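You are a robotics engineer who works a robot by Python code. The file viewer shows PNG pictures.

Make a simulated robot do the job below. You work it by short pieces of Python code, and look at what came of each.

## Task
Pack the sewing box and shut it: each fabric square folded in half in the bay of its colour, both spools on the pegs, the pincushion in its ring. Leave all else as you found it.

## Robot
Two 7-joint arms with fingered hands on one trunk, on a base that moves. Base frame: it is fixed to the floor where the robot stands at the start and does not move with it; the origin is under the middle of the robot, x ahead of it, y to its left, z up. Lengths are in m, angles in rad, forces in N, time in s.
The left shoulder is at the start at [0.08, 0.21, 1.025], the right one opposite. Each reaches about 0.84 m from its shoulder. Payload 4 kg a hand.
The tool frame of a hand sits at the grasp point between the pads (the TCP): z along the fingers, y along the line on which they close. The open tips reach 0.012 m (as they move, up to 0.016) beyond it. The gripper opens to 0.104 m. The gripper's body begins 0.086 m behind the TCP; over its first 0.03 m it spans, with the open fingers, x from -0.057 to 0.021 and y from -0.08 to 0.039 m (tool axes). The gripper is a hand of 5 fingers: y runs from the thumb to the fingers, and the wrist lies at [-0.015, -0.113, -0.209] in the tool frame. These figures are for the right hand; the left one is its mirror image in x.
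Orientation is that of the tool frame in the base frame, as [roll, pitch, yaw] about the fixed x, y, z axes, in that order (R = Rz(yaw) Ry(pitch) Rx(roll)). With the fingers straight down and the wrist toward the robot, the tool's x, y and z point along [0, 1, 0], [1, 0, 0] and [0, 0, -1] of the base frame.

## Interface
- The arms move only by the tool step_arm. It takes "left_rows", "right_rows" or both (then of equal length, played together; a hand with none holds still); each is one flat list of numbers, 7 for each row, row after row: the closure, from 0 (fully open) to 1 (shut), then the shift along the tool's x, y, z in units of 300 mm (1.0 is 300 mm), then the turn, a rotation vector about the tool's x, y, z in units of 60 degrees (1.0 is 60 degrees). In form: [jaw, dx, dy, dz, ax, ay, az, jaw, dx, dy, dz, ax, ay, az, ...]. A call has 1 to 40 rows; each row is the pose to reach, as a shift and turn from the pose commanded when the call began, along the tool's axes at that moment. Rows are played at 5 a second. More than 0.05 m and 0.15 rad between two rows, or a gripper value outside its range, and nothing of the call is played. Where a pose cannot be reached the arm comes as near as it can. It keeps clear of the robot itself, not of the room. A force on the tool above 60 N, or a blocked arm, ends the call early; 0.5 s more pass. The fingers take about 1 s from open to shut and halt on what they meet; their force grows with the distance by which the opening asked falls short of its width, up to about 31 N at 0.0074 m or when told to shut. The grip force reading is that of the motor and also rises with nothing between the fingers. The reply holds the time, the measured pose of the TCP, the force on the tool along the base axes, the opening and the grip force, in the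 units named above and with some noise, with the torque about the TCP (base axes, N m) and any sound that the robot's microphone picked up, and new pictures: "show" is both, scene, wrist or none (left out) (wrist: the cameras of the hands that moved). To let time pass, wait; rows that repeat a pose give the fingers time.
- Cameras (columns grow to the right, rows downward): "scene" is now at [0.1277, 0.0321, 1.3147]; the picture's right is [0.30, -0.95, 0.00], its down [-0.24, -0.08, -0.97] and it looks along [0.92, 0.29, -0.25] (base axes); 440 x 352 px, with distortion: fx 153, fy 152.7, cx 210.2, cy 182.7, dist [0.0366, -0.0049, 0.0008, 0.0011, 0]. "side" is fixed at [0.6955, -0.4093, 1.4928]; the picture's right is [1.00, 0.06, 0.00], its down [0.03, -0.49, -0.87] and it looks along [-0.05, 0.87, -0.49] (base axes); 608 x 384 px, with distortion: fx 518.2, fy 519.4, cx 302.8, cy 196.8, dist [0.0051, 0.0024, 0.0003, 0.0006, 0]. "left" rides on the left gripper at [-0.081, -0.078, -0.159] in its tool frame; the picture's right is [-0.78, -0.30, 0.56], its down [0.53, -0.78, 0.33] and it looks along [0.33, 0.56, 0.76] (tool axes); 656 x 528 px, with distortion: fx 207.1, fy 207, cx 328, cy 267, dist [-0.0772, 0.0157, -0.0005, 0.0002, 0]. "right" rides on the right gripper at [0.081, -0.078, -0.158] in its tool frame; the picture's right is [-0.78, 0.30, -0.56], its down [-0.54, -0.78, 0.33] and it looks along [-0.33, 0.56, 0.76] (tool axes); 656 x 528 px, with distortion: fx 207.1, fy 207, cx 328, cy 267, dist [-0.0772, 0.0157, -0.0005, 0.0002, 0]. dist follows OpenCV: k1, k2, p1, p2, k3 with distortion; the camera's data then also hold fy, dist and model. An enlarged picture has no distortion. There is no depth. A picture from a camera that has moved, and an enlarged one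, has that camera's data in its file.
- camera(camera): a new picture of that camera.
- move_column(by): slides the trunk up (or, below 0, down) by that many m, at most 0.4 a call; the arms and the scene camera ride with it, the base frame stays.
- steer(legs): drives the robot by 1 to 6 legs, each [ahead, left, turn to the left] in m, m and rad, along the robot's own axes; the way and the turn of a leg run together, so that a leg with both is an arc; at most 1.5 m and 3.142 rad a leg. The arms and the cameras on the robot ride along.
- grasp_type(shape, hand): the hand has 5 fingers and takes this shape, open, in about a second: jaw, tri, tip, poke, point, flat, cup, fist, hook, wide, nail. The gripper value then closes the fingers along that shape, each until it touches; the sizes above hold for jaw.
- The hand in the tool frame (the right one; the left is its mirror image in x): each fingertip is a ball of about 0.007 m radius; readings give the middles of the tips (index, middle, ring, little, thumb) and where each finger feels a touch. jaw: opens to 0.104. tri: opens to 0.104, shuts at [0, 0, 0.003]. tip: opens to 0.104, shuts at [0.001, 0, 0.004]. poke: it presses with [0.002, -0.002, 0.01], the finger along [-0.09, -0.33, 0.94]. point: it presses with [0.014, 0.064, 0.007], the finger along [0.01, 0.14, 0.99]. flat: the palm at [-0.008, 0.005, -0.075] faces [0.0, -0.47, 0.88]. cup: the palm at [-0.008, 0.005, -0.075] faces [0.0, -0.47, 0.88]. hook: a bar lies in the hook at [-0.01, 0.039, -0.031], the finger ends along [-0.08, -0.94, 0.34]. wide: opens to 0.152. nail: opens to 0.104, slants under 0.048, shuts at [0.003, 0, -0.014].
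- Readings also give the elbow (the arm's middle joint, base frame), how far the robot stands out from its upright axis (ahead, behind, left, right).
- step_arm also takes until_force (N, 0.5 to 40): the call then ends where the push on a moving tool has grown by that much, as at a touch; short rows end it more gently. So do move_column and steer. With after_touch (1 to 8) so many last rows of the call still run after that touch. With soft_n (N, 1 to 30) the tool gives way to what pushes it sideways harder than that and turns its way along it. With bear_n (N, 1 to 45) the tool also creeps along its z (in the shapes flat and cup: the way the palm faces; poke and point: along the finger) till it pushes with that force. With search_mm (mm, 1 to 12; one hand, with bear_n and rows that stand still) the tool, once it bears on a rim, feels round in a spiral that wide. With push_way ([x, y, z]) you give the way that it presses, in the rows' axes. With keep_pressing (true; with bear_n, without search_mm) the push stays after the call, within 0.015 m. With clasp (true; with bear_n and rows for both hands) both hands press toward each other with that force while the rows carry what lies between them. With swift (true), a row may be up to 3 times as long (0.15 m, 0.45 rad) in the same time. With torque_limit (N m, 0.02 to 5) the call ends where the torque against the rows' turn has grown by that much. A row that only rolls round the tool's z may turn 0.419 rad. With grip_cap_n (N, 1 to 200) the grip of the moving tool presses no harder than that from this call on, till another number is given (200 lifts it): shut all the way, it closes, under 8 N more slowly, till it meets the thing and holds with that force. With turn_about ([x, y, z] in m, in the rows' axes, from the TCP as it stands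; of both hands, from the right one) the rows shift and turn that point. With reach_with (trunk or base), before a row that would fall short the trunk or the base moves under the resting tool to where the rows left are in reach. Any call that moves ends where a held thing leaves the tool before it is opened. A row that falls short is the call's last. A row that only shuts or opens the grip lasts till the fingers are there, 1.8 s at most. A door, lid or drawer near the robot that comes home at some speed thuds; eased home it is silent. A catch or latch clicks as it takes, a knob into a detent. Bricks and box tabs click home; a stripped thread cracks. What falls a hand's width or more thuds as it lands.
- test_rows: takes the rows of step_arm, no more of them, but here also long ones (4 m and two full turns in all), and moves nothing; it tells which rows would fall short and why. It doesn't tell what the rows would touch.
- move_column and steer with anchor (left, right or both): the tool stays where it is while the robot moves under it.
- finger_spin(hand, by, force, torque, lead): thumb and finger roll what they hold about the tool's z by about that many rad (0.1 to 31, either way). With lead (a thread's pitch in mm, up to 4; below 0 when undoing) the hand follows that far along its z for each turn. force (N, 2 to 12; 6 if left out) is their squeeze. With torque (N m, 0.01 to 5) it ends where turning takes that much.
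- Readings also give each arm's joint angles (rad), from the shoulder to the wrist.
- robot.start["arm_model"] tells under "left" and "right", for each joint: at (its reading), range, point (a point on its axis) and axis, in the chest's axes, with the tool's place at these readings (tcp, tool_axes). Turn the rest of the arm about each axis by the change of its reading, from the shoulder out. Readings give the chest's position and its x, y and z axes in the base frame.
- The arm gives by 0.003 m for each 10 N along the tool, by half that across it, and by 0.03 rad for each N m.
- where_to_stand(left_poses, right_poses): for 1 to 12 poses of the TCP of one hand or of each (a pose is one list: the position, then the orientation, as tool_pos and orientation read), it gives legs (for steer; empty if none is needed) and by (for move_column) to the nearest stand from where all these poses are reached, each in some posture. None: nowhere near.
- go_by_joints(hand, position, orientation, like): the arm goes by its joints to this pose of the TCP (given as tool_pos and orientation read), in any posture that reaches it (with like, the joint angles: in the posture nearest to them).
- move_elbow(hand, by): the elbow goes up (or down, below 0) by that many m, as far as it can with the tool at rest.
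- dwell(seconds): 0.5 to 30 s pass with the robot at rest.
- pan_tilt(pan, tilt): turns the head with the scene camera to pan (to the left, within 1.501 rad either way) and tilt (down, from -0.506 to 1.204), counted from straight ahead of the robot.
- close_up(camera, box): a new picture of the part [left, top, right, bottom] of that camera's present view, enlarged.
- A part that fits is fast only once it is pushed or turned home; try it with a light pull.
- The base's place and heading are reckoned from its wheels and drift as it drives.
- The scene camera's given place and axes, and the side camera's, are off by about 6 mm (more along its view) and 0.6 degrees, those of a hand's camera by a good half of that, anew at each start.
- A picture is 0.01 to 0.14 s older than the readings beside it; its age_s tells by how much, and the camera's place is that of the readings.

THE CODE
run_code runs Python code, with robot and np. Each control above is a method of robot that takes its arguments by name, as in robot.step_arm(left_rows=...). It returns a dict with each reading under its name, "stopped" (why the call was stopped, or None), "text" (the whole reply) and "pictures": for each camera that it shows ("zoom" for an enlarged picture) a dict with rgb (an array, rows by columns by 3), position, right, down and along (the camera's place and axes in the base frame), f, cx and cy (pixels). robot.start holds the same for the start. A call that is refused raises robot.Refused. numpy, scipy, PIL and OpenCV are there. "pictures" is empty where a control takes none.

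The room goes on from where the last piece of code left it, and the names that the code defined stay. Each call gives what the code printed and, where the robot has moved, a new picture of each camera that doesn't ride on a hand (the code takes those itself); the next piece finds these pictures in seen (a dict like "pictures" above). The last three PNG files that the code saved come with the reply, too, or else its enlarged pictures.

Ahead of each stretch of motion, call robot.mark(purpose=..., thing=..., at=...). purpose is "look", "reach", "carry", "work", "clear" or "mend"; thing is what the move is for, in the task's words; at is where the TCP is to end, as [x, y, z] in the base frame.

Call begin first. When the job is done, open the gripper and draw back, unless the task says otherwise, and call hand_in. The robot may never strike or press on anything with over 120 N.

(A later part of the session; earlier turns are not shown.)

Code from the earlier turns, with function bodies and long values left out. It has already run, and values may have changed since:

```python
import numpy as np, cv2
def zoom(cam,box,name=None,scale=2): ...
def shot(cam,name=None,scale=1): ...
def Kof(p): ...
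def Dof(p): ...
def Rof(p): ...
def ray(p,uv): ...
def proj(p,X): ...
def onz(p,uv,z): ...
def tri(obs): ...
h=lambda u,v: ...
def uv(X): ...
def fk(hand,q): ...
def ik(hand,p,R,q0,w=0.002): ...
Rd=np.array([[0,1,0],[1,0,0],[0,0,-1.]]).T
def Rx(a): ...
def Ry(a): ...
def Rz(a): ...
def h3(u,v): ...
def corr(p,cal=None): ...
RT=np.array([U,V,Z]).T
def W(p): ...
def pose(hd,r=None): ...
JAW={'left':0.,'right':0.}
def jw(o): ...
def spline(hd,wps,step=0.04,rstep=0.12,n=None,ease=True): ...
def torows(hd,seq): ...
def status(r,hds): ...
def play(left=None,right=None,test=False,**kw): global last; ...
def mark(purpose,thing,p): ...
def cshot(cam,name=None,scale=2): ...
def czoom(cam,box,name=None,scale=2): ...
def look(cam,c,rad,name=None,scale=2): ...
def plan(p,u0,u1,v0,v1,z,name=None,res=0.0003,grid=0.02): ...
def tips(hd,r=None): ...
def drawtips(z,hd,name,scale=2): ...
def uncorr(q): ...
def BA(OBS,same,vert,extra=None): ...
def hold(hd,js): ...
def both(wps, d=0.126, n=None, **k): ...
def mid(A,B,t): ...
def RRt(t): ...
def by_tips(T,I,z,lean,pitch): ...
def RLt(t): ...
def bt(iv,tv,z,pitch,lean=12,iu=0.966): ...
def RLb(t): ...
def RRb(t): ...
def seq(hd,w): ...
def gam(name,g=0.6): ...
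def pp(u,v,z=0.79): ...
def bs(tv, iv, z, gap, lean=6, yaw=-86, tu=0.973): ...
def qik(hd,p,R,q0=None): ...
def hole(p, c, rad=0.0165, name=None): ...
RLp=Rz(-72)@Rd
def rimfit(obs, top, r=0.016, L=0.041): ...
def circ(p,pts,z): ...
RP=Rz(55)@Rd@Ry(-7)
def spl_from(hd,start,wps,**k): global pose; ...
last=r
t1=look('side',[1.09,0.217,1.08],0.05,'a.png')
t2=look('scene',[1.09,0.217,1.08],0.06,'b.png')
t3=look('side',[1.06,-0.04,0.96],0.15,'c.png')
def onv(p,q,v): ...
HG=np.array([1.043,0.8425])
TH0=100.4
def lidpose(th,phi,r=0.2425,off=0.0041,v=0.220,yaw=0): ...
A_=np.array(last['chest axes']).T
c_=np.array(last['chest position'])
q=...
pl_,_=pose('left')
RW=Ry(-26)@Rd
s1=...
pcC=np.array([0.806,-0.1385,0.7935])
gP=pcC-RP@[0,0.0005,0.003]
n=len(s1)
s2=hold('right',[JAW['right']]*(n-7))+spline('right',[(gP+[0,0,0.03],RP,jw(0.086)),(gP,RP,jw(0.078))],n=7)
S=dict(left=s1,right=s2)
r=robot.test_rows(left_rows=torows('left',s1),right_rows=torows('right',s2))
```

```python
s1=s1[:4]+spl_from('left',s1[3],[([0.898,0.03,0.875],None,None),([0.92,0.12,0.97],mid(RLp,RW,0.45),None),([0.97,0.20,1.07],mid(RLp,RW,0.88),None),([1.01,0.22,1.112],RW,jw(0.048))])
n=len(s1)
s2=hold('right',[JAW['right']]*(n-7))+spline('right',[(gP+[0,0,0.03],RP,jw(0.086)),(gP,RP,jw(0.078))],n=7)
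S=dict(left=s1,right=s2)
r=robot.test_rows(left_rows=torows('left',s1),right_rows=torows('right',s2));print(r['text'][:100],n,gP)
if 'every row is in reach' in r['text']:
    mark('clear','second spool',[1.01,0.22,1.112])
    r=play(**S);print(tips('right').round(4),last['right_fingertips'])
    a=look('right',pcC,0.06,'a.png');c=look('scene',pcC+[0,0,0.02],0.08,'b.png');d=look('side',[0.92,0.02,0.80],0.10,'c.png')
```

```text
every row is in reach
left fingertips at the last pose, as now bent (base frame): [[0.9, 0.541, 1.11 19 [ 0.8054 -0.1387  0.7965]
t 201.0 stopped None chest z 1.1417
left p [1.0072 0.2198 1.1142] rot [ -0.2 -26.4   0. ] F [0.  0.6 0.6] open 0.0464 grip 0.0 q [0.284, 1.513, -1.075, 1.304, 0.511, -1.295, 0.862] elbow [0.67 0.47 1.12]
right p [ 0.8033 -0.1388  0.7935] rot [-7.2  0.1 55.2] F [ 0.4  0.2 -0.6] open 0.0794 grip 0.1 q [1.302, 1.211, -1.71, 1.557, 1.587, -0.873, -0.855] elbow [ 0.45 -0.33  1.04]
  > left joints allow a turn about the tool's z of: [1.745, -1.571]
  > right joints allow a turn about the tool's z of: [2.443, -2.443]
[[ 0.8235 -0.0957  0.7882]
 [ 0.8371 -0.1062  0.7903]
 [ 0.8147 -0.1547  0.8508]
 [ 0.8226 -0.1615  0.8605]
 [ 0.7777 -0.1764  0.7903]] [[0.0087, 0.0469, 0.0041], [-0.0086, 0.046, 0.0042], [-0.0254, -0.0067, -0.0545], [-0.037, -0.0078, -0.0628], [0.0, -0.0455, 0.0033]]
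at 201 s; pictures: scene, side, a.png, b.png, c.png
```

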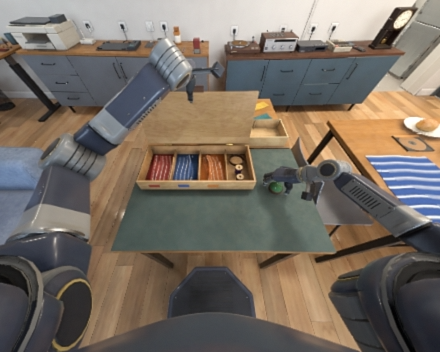

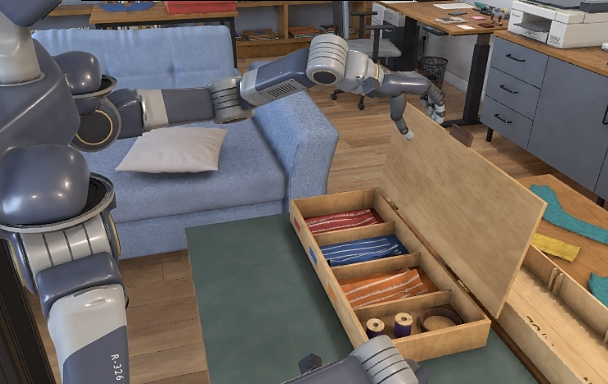

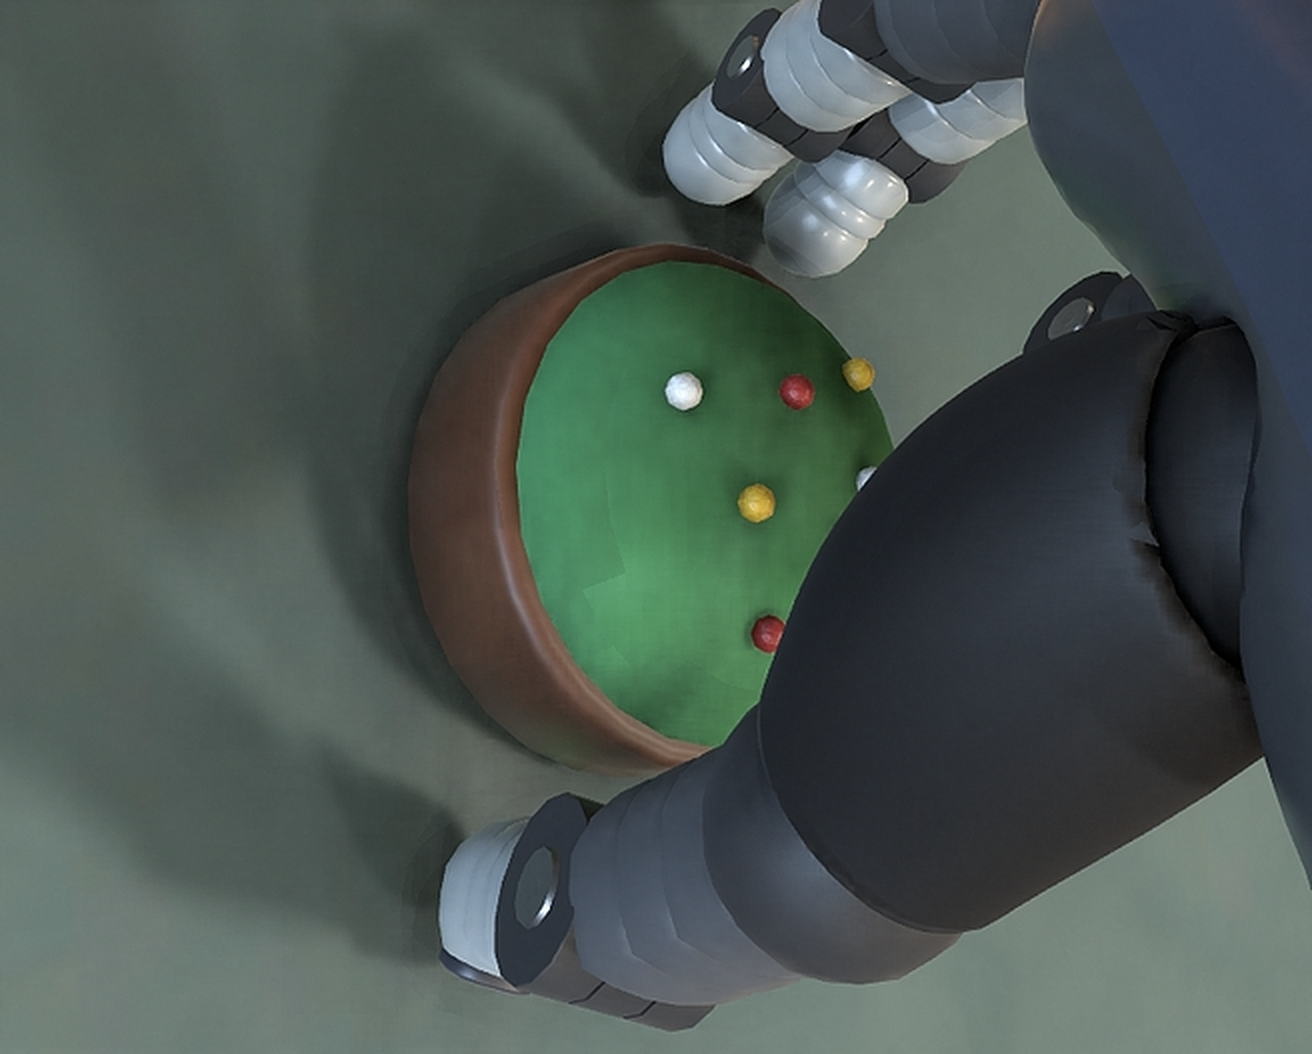

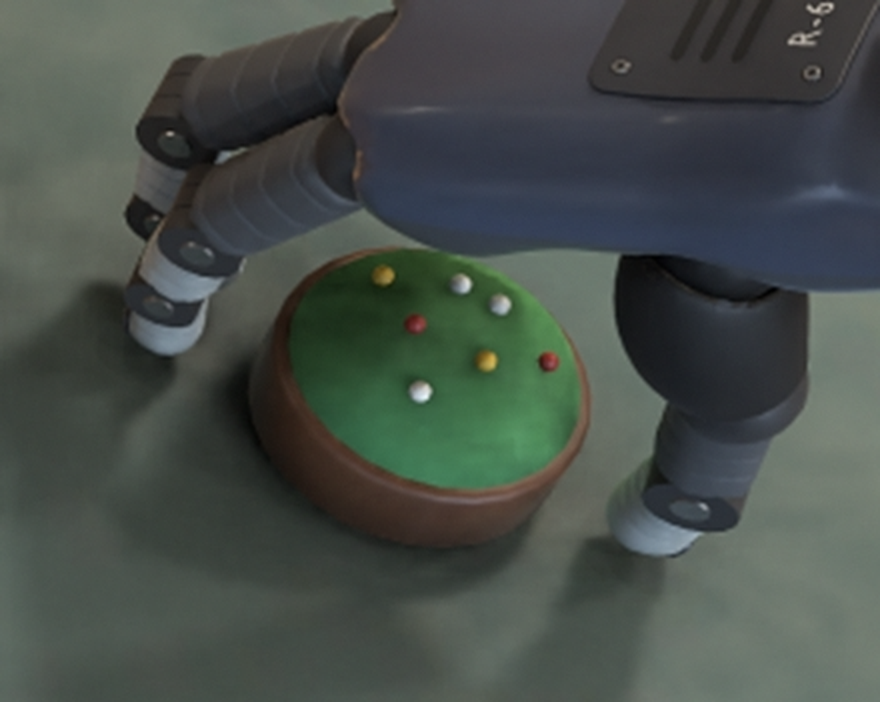

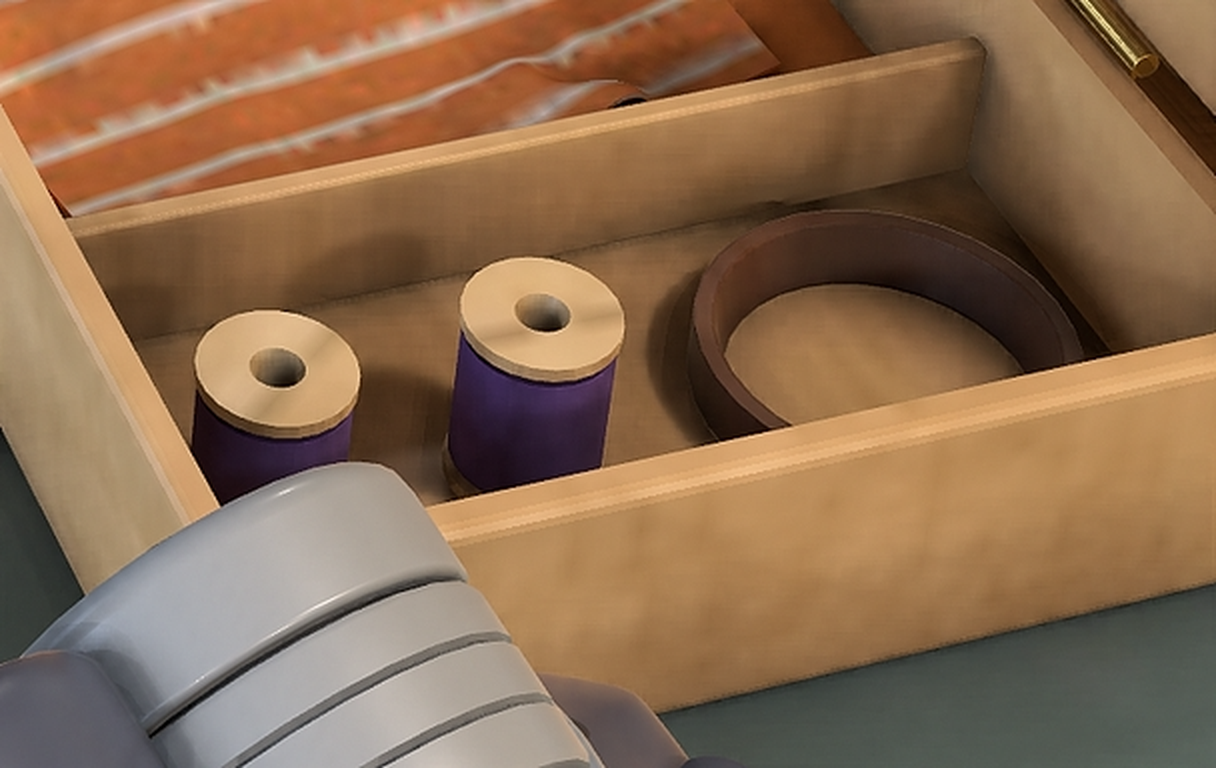

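```python
print('bottom',circ(a,[(500,300),(440,365),(412,450),(410,530),(432,625),(480,705),(545,757)],0.781))
for z in (0.796,0.798,0.80,0.802):print(z,circ(a,[(660,246),(570,290),(515,370),(497,470),(512,580),(560,675),(630,738),(680,757)],z),circ(a,[(680,261),(585,298),(535,370),(517,470),(532,575),(580,668),(645,725),(700,745)],z))
```

```text
bottom (array([ 0.8059, -0.139 ]), np.float64(0.03), 0.0002)
0.796 (array([ 0.8065, -0.1388]), np.float64(0.0291), 0.0003) (array([ 0.8074, -0.1388]), np.float64(0.0275), 0.0001)
0.798 (array([ 0.8047, -0.1389]), np.float64(0.0287), 0.0003) (array([ 0.8056, -0.139 ]), np.float64(0.0272), 0.0001)
0.8 (array([ 0.8029, -0.139 ]), np.float64(0.0283), 0.0003) (array([ 0.8038, -0.1391]), np.float64(0.0268), 0.0001)
0.802 (array([ 0.8012, -0.1391]), np.float64(0.0279), 0.0003) (array([ 0.802 , -0.1392]), np.float64(0.0264), 0.0001)
at 201 s; pictures: none, as the robot has not moved
```

```python
gP=np.array([0.8059,-0.139,0.7934])-RP@[0,0.0005,0.003]
js=[jw(0.074),jw(0.068),jw(0.063),jw(0.056),jw(0.046),jw(0.046)]
mark('reach','pincushion',gP)
r=play(right=[(gP,RP,j) for j in js],grip_cap_n=10)
print(tips('right').round(4))
a=look('right',pcC,0.06,'a.png');c=look('scene',pcC+[0,0,0.02],0.08,'b.png')
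```

```text
t 203.5 stopped None chest z 1.1417
right p [ 0.807  -0.1387  0.7972] rot [-6.9 -0.1 54.6] F [-0.8 -0.2  0. ] open 0.0517 grip 10.2 q [1.299, 1.211, -1.7, 1.55, 1.595, -0.878, -0.852] elbow [ 0.45 -0.33  1.04]
  > left_mean force: [-0.02, 0.11, 0.02]
  > right_mean force: [-0.11, -0.13, -0.05]
  > right_touch: [[0.007, 0.0289, 0.0036], [-0.0075, 0.0289, 0.0042], -, -, [0.0002, -0.0294, 0.0026]]
  > right joints allow a turn about the tool's z of: [2.443, -2.443]
[[ 0.8191 -0.1075  0.7919]
 [ 0.8331 -0.1179  0.7946]
 [ 0.8167 -0.1537  0.8629]
 [ 0.825  -0.1606  0.8699]
 [ 0.7873 -0.1661  0.7944]]
at 203 s; pictures: scene, side, a.png, b.png
```

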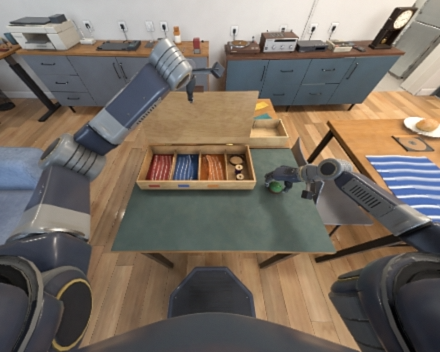

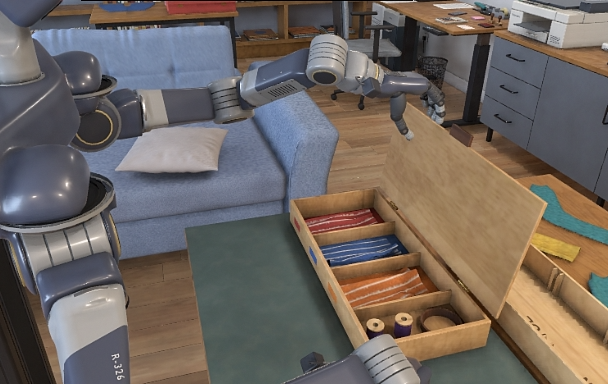

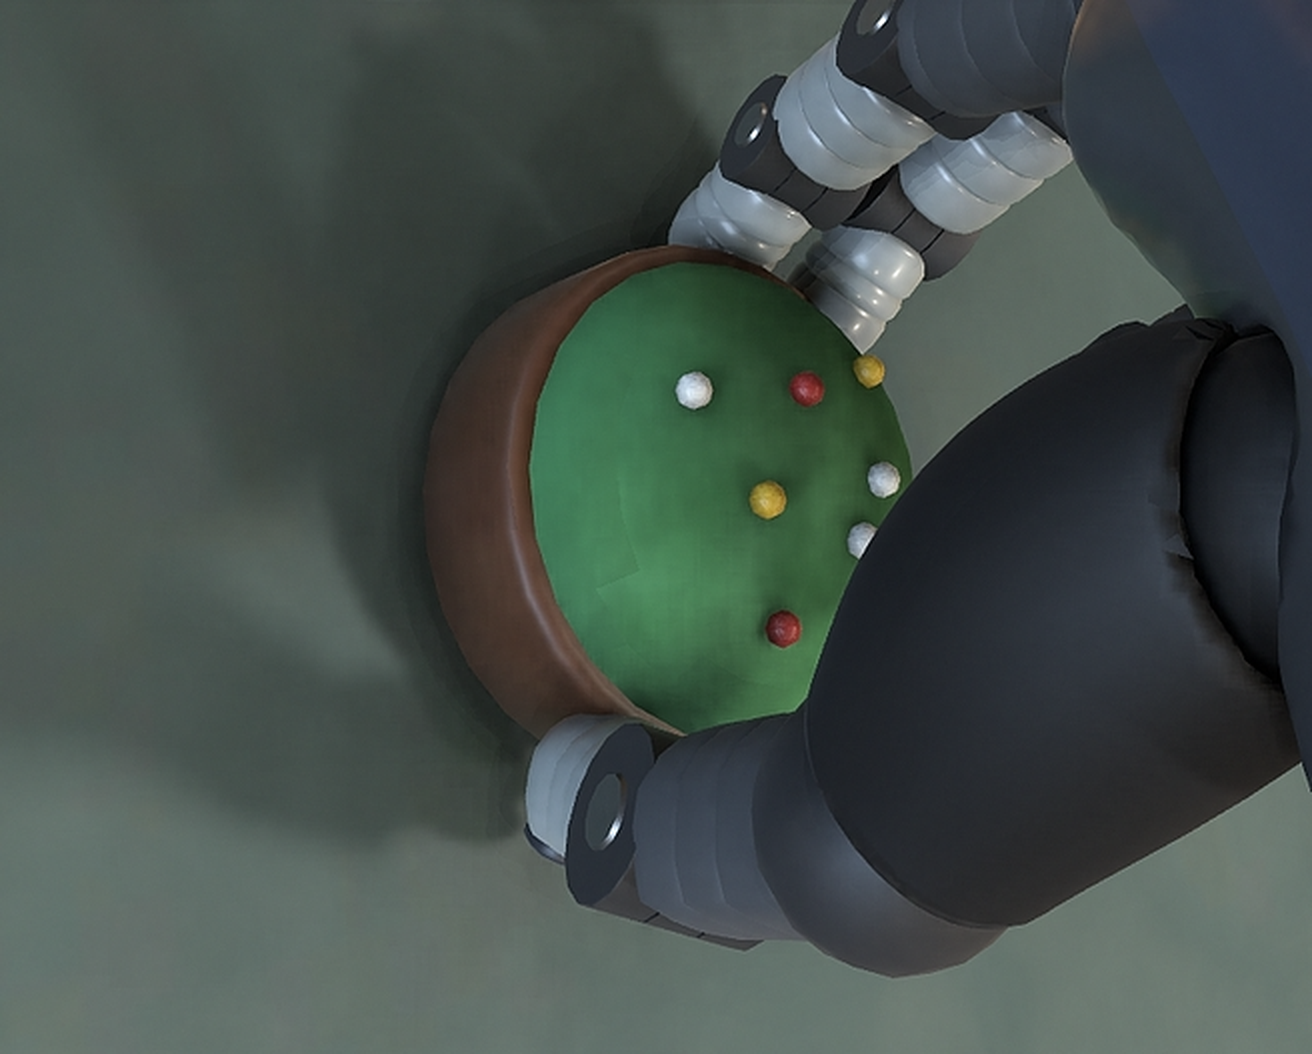

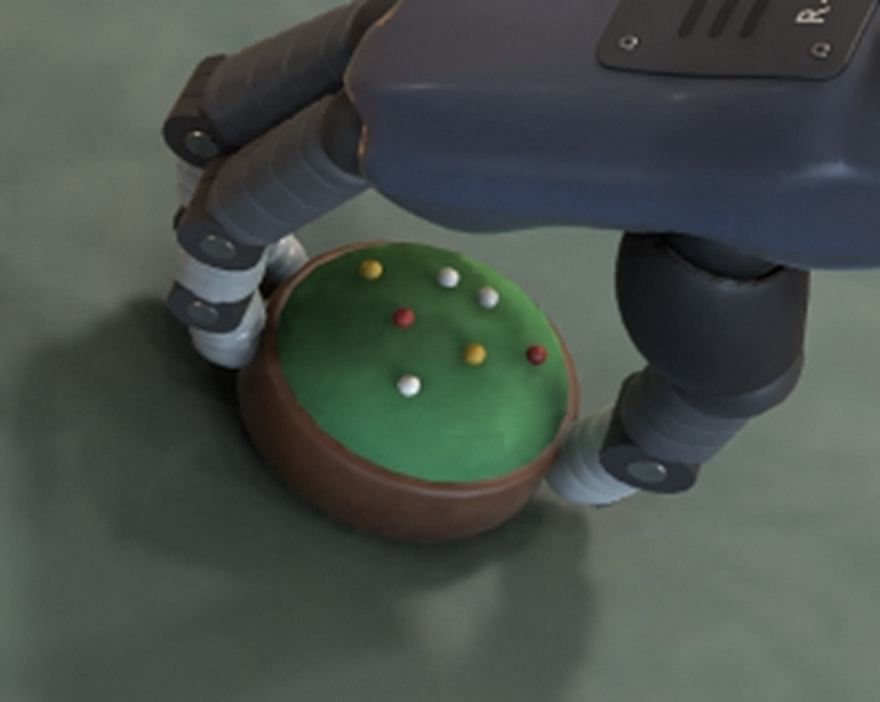

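```python
cb=circ(a,[(515,305),(455,368),(428,450),(427,530),(448,622),(490,695)],0.781);print(cb)
p0,R0=pose('right');offP=(np.r_[cb[0],0.781]-p0)@R0;print(offP)
pins0={'y':h(768,499),'r':h(807,388),'w':h(694,390),'r2':h(783,629)};a0=a
seq_=[(p0+[du,0,dz],R0,JAW['right']) for du,dz in ((0,0.003),(0.001,0.010),(0.003,0.020),(0.005,0.028))]
mark('carry','pincushion',[0.98,0.02,0.812])
r=play(right=seq_)
p,R=pose('right');cc=p+R@offP+[0,0,0.0124]
a=look('right',cc,0.06,'a.png');c=look('scene',cc+[0,0,0.02],0.08,'b.png')
```

```text
(array([ 0.8066, -0.1386]), np.float64(0.0296), 0.0002)
[ 0.0023 -0.0002  0.016 ]
t 204.6 stopped None chest z 1.1417
right p [ 0.8118 -0.1384  0.827 ] rot [-6.9 -0.1 54.6] F [-0.4  0.3 -0.1] open 0.0517 grip 10.0 q [1.283, 1.26, -1.644, 1.567, 1.621, -0.929, -0.815] elbow [ 0.46 -0.34  1.05]
  > right_touch: [[0.007, 0.0297, 0.004], [-0.0064, 0.0298, 0.004], -, -, [0.0004, -0.0294, 0.003]]
  > right joints allow a turn about the tool's z of: [2.269, -2.443]
at 205 s; pictures: scene, side, a.png, b.png
```

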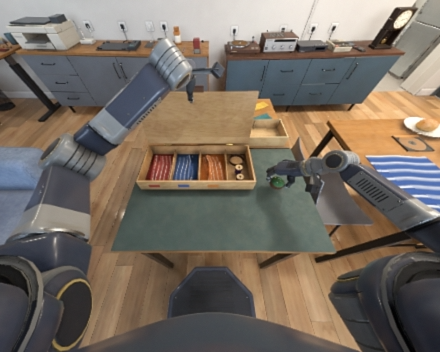

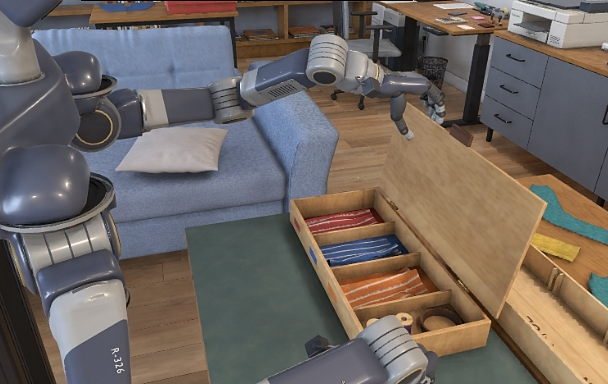

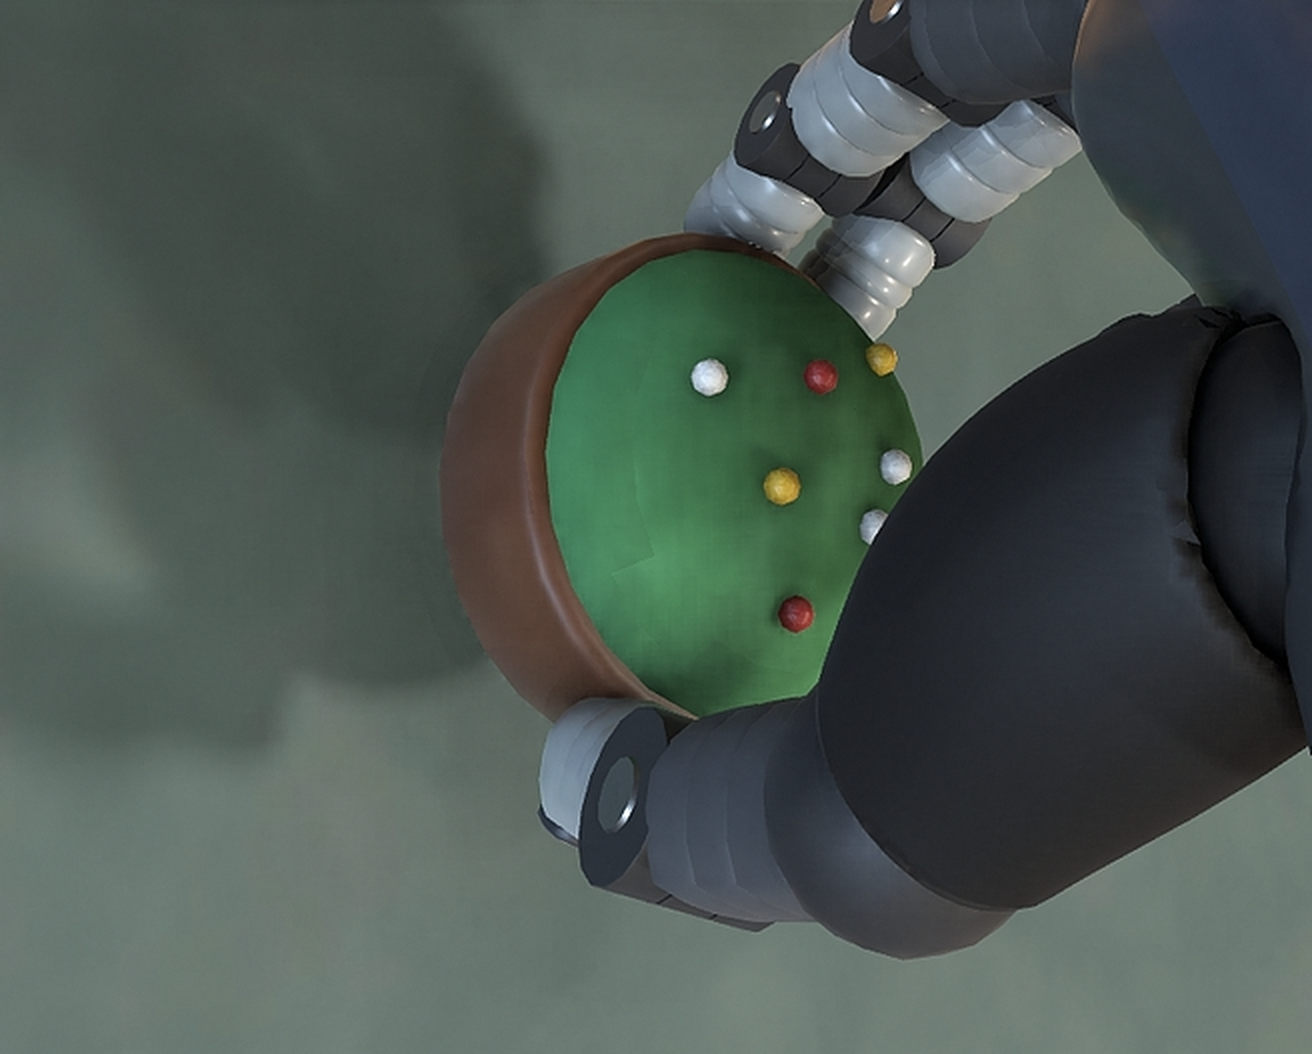

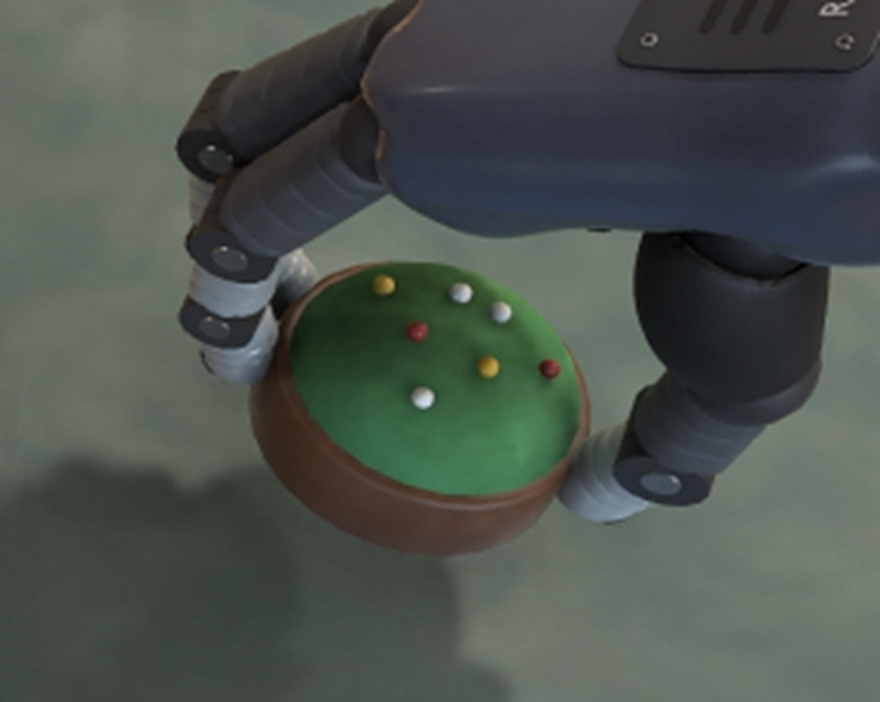

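```python
ring=np.array([0.9798,0.0205,0.7995]);RPc=R0
tP=ring+[0,0,0.011]-RPc@offP
s2=spline('right',[([0.83,-0.128,0.864],RPc,None),([0.90,-0.06,0.882],None,None),([tP[0]-0.012,tP[1]-0.008,0.876],None,None),(tP+[-0.001,0,0.025],None,None),(tP,None,None)],step=0.028)
r=robot.test_rows(right_rows=torows('right',s2));print(r['text'][:100],len(s2),tP)
if 'every row is in reach' in r['text']:
    mark('carry','pincushion',tP)
    r=play(right=s2,until_force=None) if False else play(right=s2)
    a=look('right',ring+[0,0,0.01],0.065,'a.png');c=look('scene',ring+[0,0,0.02],0.07,'b.png');d=look('side',ring+[0,0,0.02],0.07,'c.png')
```

```text
every row is in reach
right fingertips at the last pose, as now bent (base frame): [[0.92, 0.376, 0. 13 [0.9802 0.0204 0.8267]
t 208.0 stopped None chest z 1.1442
right p [0.9817 0.0192 0.8248] rot [-6.9 -0.1 54.6] F [ 0.6 -0.1 -0.5] open 0.0516 grip 9.8 q [0.487, 1.325, -1.532, 0.901, 1.649, -0.841, -0.695] elbow [ 0.64 -0.21  1.07]
  > right_touch: [[0.0067, 0.0284, 0.0041], [-0.0074, 0.0293, 0.0038], -, -, [0.0005, -0.0281, 0.0026]]
  > right joints allow a turn about the tool's z of: [2.443, -0.698]
at 208 s; pictures: scene, side, a.png, b.png, c.png
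```

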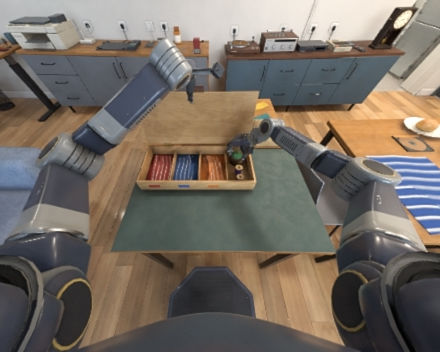

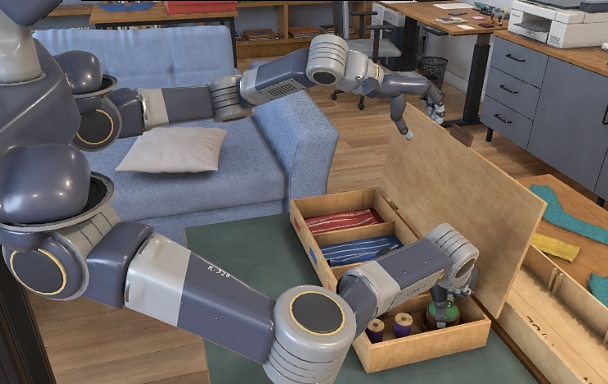

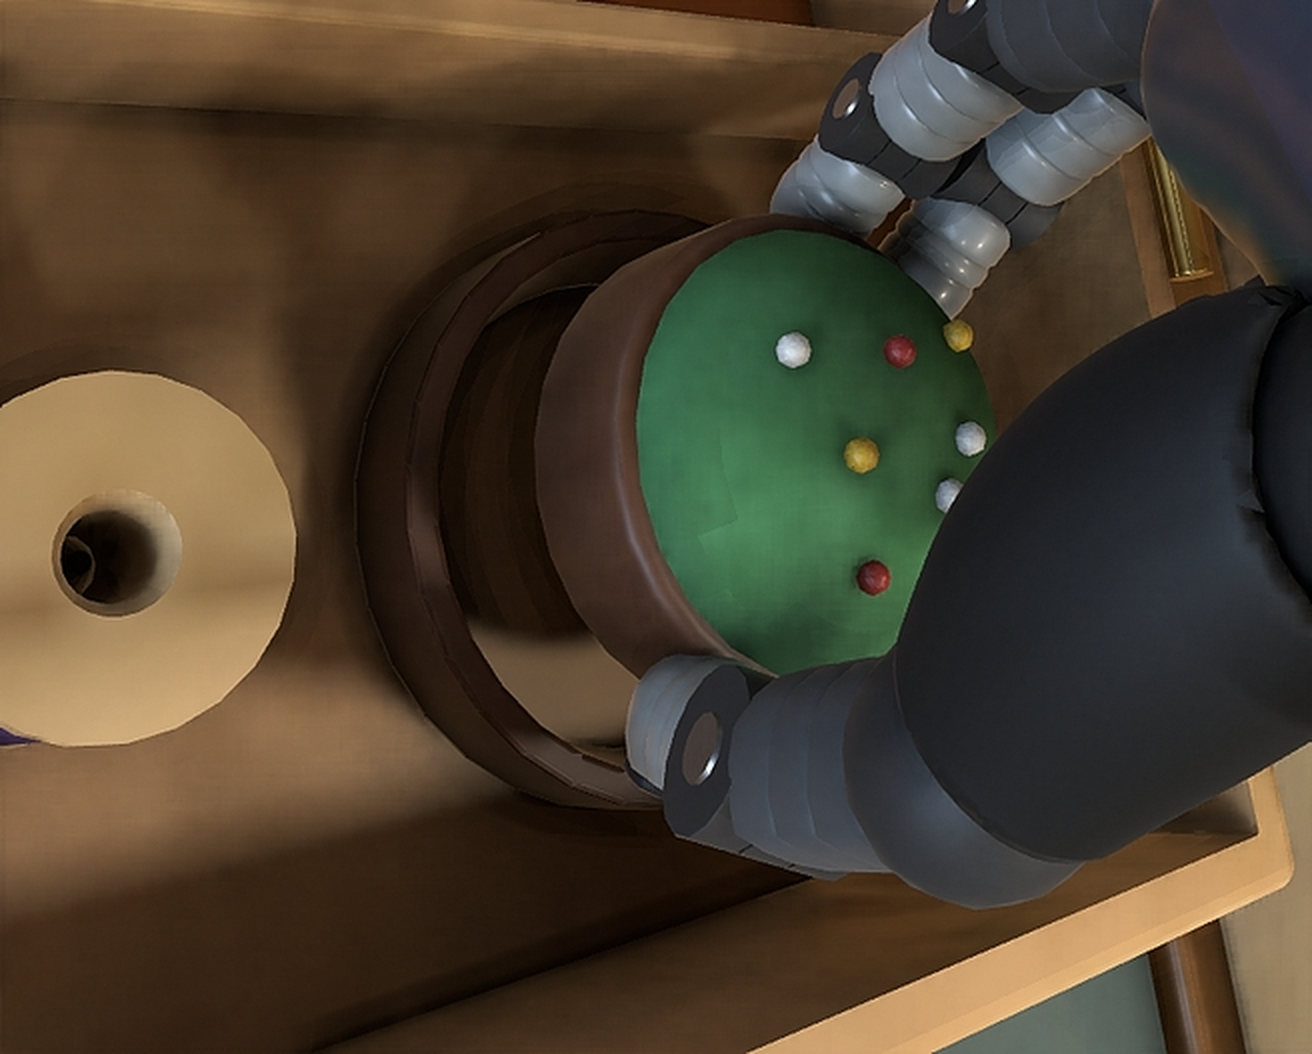

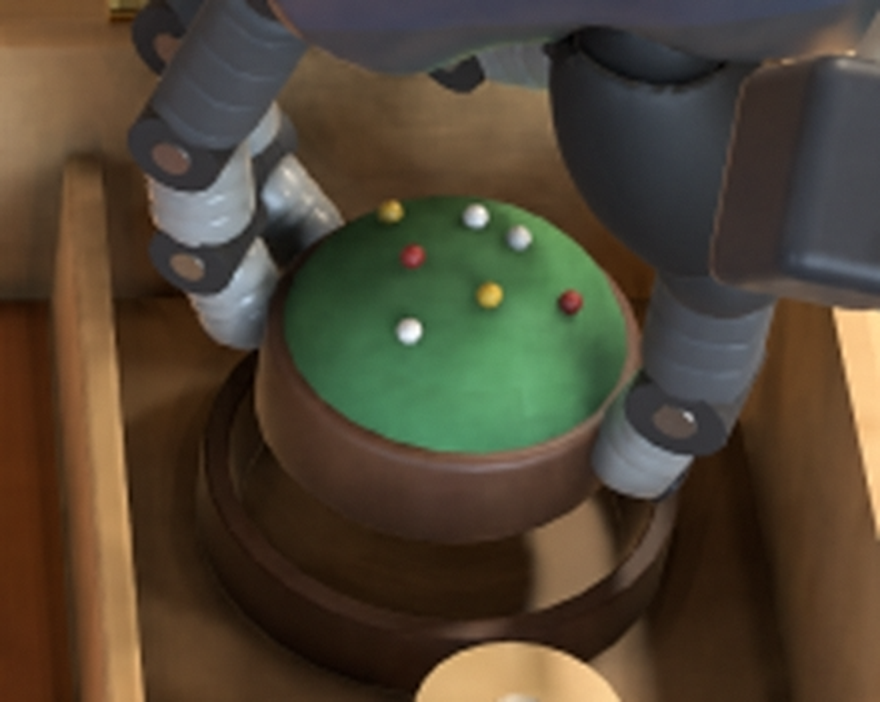

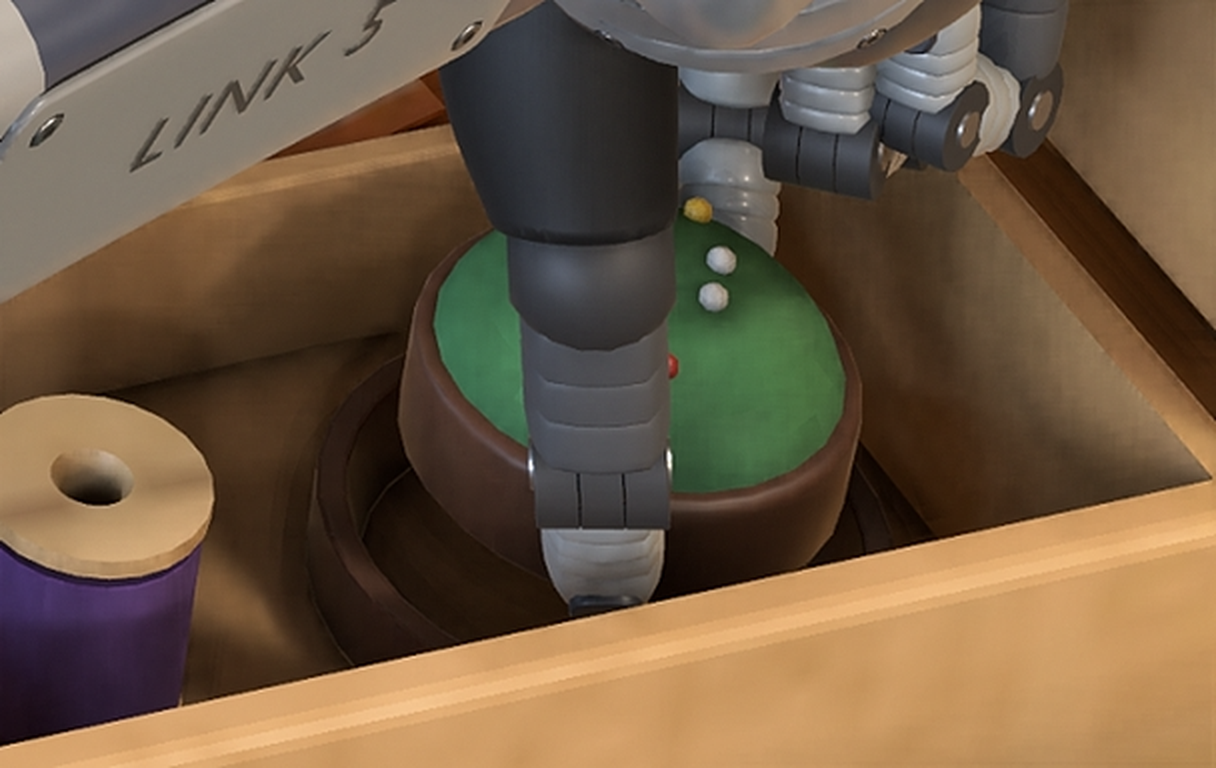

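```python
p,R=pose('right');B=p+R@offP;print('model',B)
print('wrist ring bottom',circ(a,[(400,340),(365,430),(355,520),(368,610),(425,715),(490,775)],0.786))
print('wrist ring top',circ(a,[(540,232),(470,290),(425,370),(408,470),(413,590),(455,690),(525,757)],0.7995))
print('wrist cushion',circ(a,[(600,285),(560,340),(537,420),(537,500),(560,590),(600,645)],B[2]))
print('scene ring top',circ(c,[(245,360),(212,420),(205,470),(240,550),(320,610),(430,640),(540,632),(630,585),(672,510)],0.7995))
print('scene cushion',circ(c,[(258,420),(290,475),(360,522),(440,544),(510,538),(575,508)],B[2]))
print('side cushion',circ(d,[(400,430),(430,495),(490,550),(545,577),(810,562),(845,505)],B[2]))
```

```text
model [0.9813 0.0193 0.8086]
wrist ring bottom (array([0.9805, 0.0215]), np.float64(0.0387), 0.0002)
wrist ring top (array([0.9801, 0.0212]), np.float64(0.0386), 0.0006)
wrist cushion (array([0.9839, 0.0228]), np.float64(0.0303), 0.0004)
scene ring top (array([0.9789, 0.0203]), np.float64(0.0383), 0.0004)
scene cushion (array([0.9832, 0.0209]), np.float64(0.0297), 0.0003)
side cushion (array([0.9833, 0.0236]), np.float64(0.03), 0.0001)
at 208 s; pictures: none, as the robot has not moved
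```

```python
q=p+[-0.0022,-0.0012,0]
seq_=[(q+[0,0,-dz],RPc,JAW['right']) for dz in (0.001,0.004,0.007,0.010,0.0125,0.015,0.017)]
mark('carry','pincushion',seq_[-1][0])
r=play(right=seq_,until_force=2.5);print(tips('right').round(4))
a=look('right',ring+[0,0,0.0],0.065,'a.png');c=look('scene',ring+[0,0,0.01],0.07,'b.png');d=look('side',ring+[0,0,0.01],0.07,'c.png')
```

```text
t 210.0 stopped stopped in row 7 (right hand): the force on the tool changed by as much as was asked; the commanded pose now lies on the row's line, as far along as the tool got chest z 1.1442
right p [0.9795 0.0178 0.8135] rot [-6.9 -0.3 54.6] F [0.1 0.3 0.3] open 0.0515 grip 9.8 q [0.49, 1.295, -1.529, 0.897, 1.635, -0.827, -0.709] elbow [ 0.64 -0.21  1.06]
  > right_touch: [[0.0076, 0.0307, 0.0052], [-0.0072, 0.0292, 0.0043], -, -, [0.0001, -0.0294, 0.0023]]
  > right joints allow a turn about the tool's z of: [2.443, -0.698]
  > stopped in row 7 (right hand): the force on the tool changed by as much as was asked; the commanded pose now lies on the row's line, as far along as the tool got
[[ 0.9928  0.0487  0.8097]
 [ 1.0071  0.0395  0.8107]
 [ 0.9907  0.0051  0.8816]
 [ 0.9991 -0.0043  0.8871]
 [ 0.96   -0.0105  0.8104]]
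at 210 s; pictures: scene, side, a.png, b.png, c.png
```

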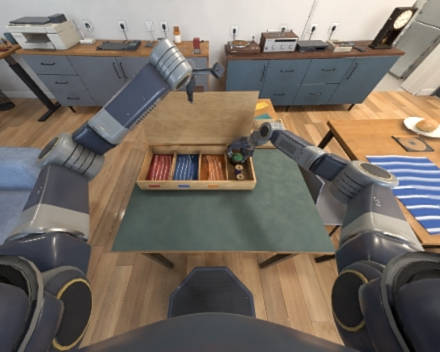

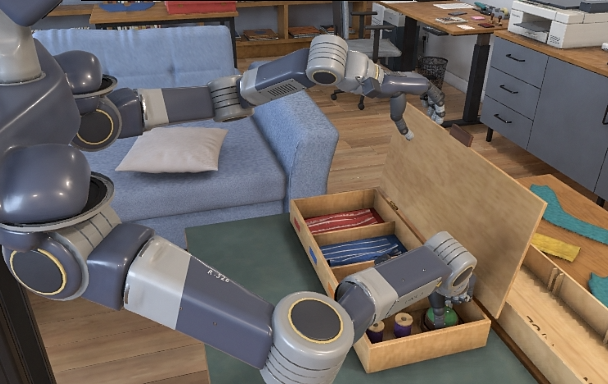

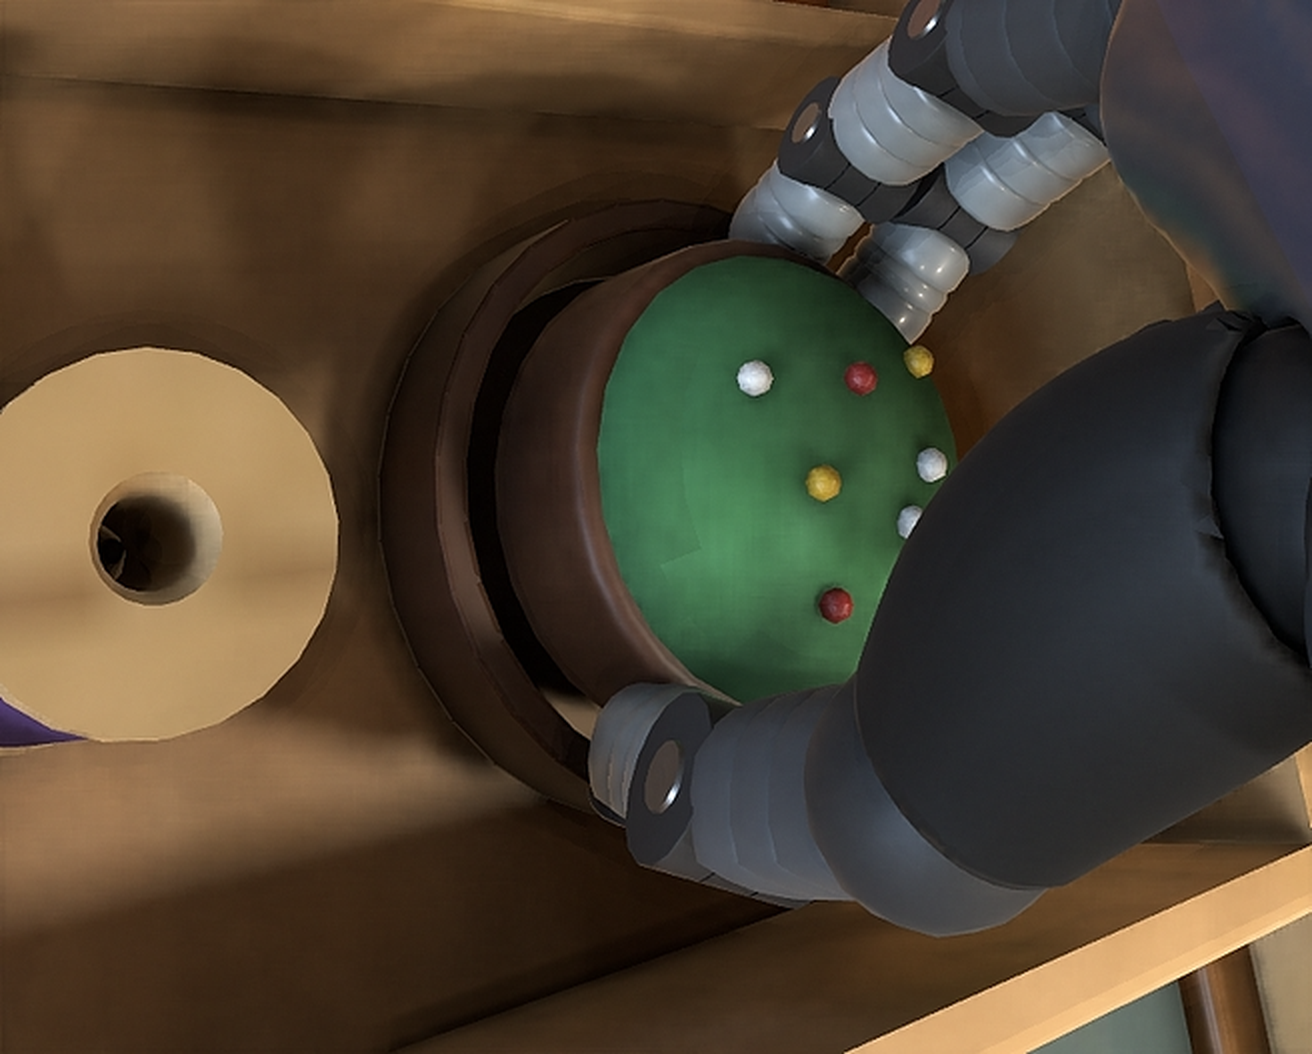

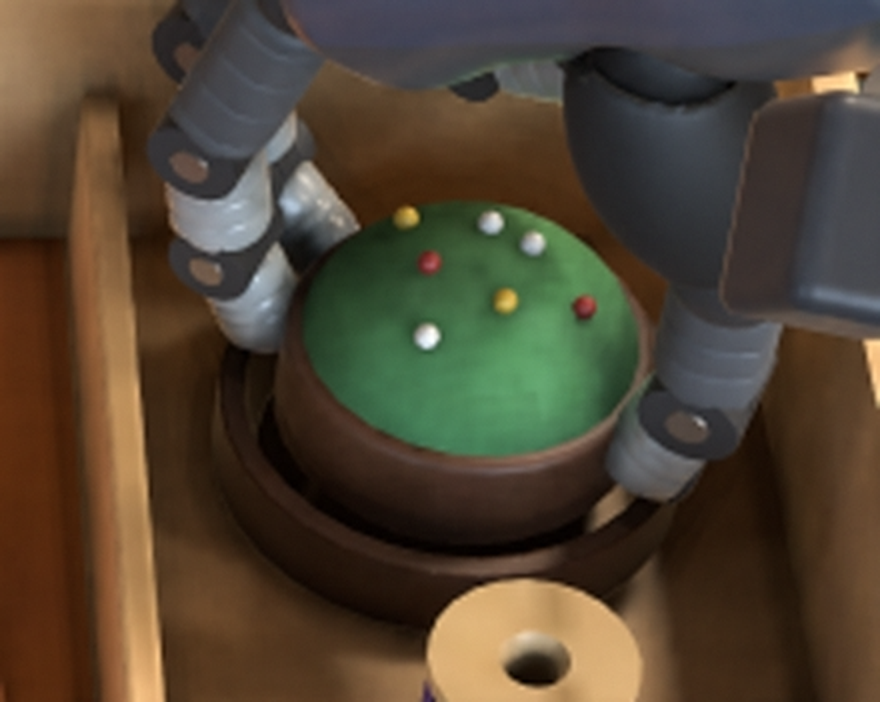

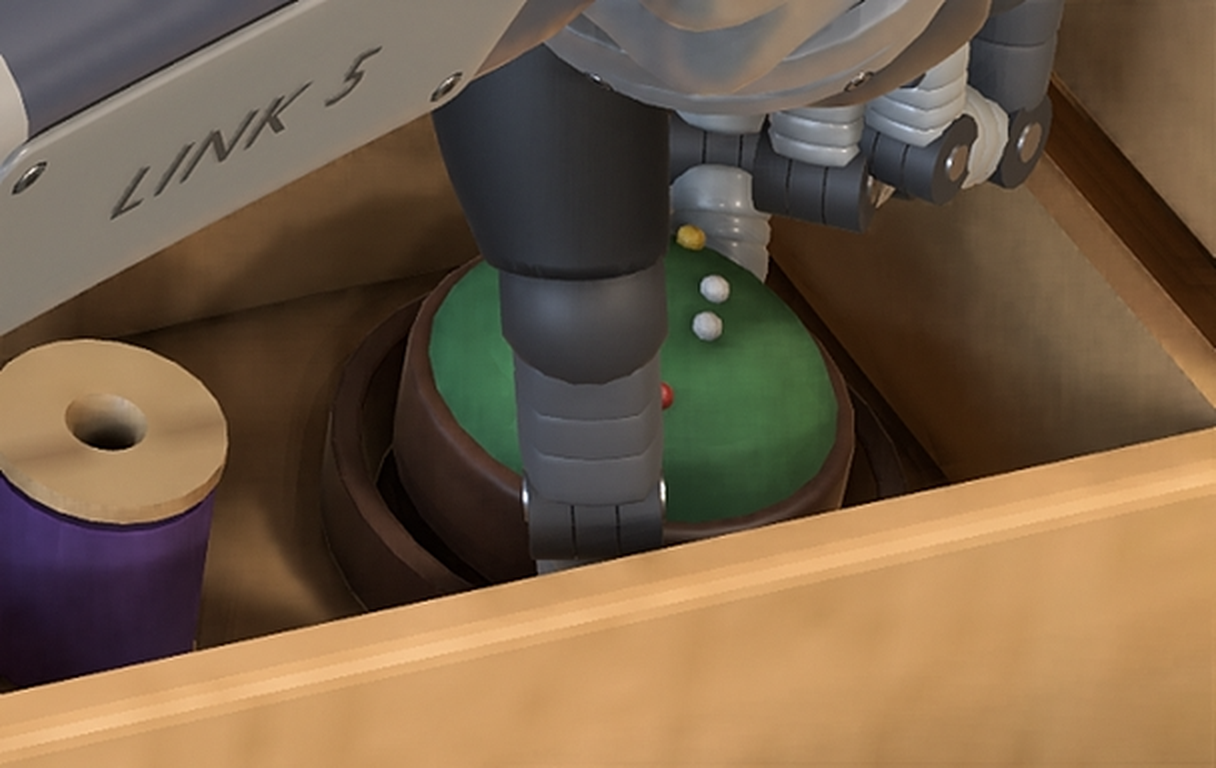

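```python
for z in (0.797,0.799,0.801):
    print(z,'wrist',circ(a,[(565,310),(522,370),(499,450),(499,520),(520,610),(560,672)],z),'scene',circ(c,[(276,420),(310,478),(380,525),(460,545),(530,539),(590,510)],z),'side',circ(d,[(393,440),(405,490),(440,535),(500,578),(848,480)],z))
print('ring inner top',circ(a,[(640,228),(570,256),(510,318),(475,400),(467,500),(485,600),(530,685),(575,730)],0.798))
```

```text
0.797 wrist (array([0.9802, 0.0201]), np.float64(0.0304), 0.0002) scene (array([0.9799, 0.0194]), np.float64(0.0299), 0.0002) side (array([0.9819, 0.0225]), np.float64(0.0309), 0.0002)
0.799 wrist (array([0.9786, 0.02  ]), np.float64(0.0301), 0.0002) scene (array([0.978 , 0.0199]), np.float64(0.0298), 0.0002) side (array([0.9805, 0.0206]), np.float64(0.0308), 0.0002)
0.801 wrist (array([0.977 , 0.0198]), np.float64(0.0297), 0.0002) scene (array([0.9761, 0.0203]), np.float64(0.0297), 0.0002) side (array([0.9792, 0.0188]), np.float64(0.0307), 0.0002)
ring inner top (array([0.9803, 0.0208]), np.float64(0.035), 0.0002)
at 210 s; pictures: none, as the robot has not moved
```

```python
p,R=pose('right')
seq_=[(p,RPc,jw(0.055)),(p,RPc,jw(0.060)),(p+[0,0,0.001],RPc,jw(0.066)),(p+[0,0,0.004],RPc,jw(0.066)),(p+[-0.001,0,0.018],RPc,jw(0.066)),(p+[-0.004,0,0.042],RPc,jw(0.066)),(p+[-0.015,-0.008,0.064],RPc,jw(0.066))]
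mark('clear','pincushion',seq_[-1][0])
r=play(right=seq_)
a=look('right',ring+[0,0,0.0],0.065,'a.png');c=look('scene',ring+[0,0,0.01],0.07,'b.png');d=look('side',ring+[0,0,0.01],0.07,'c.png')
```

```text
t 212.4 stopped None chest z 1.1408
right p [0.9619 0.011  0.8778] rot [-6.9 -0.1 54.6] F [-0.3  0.1 -0.1] open 0.0657 grip 0.1 q [0.581, 1.415, -1.52, 1.07, 1.641, -0.913, -0.583] elbow [ 0.63 -0.24  1.1 ]
  > right joints allow a turn about the tool's z of: [2.618, -0.873]
at 212 s; pictures: scene, side, a.png, b.png, c.png
```

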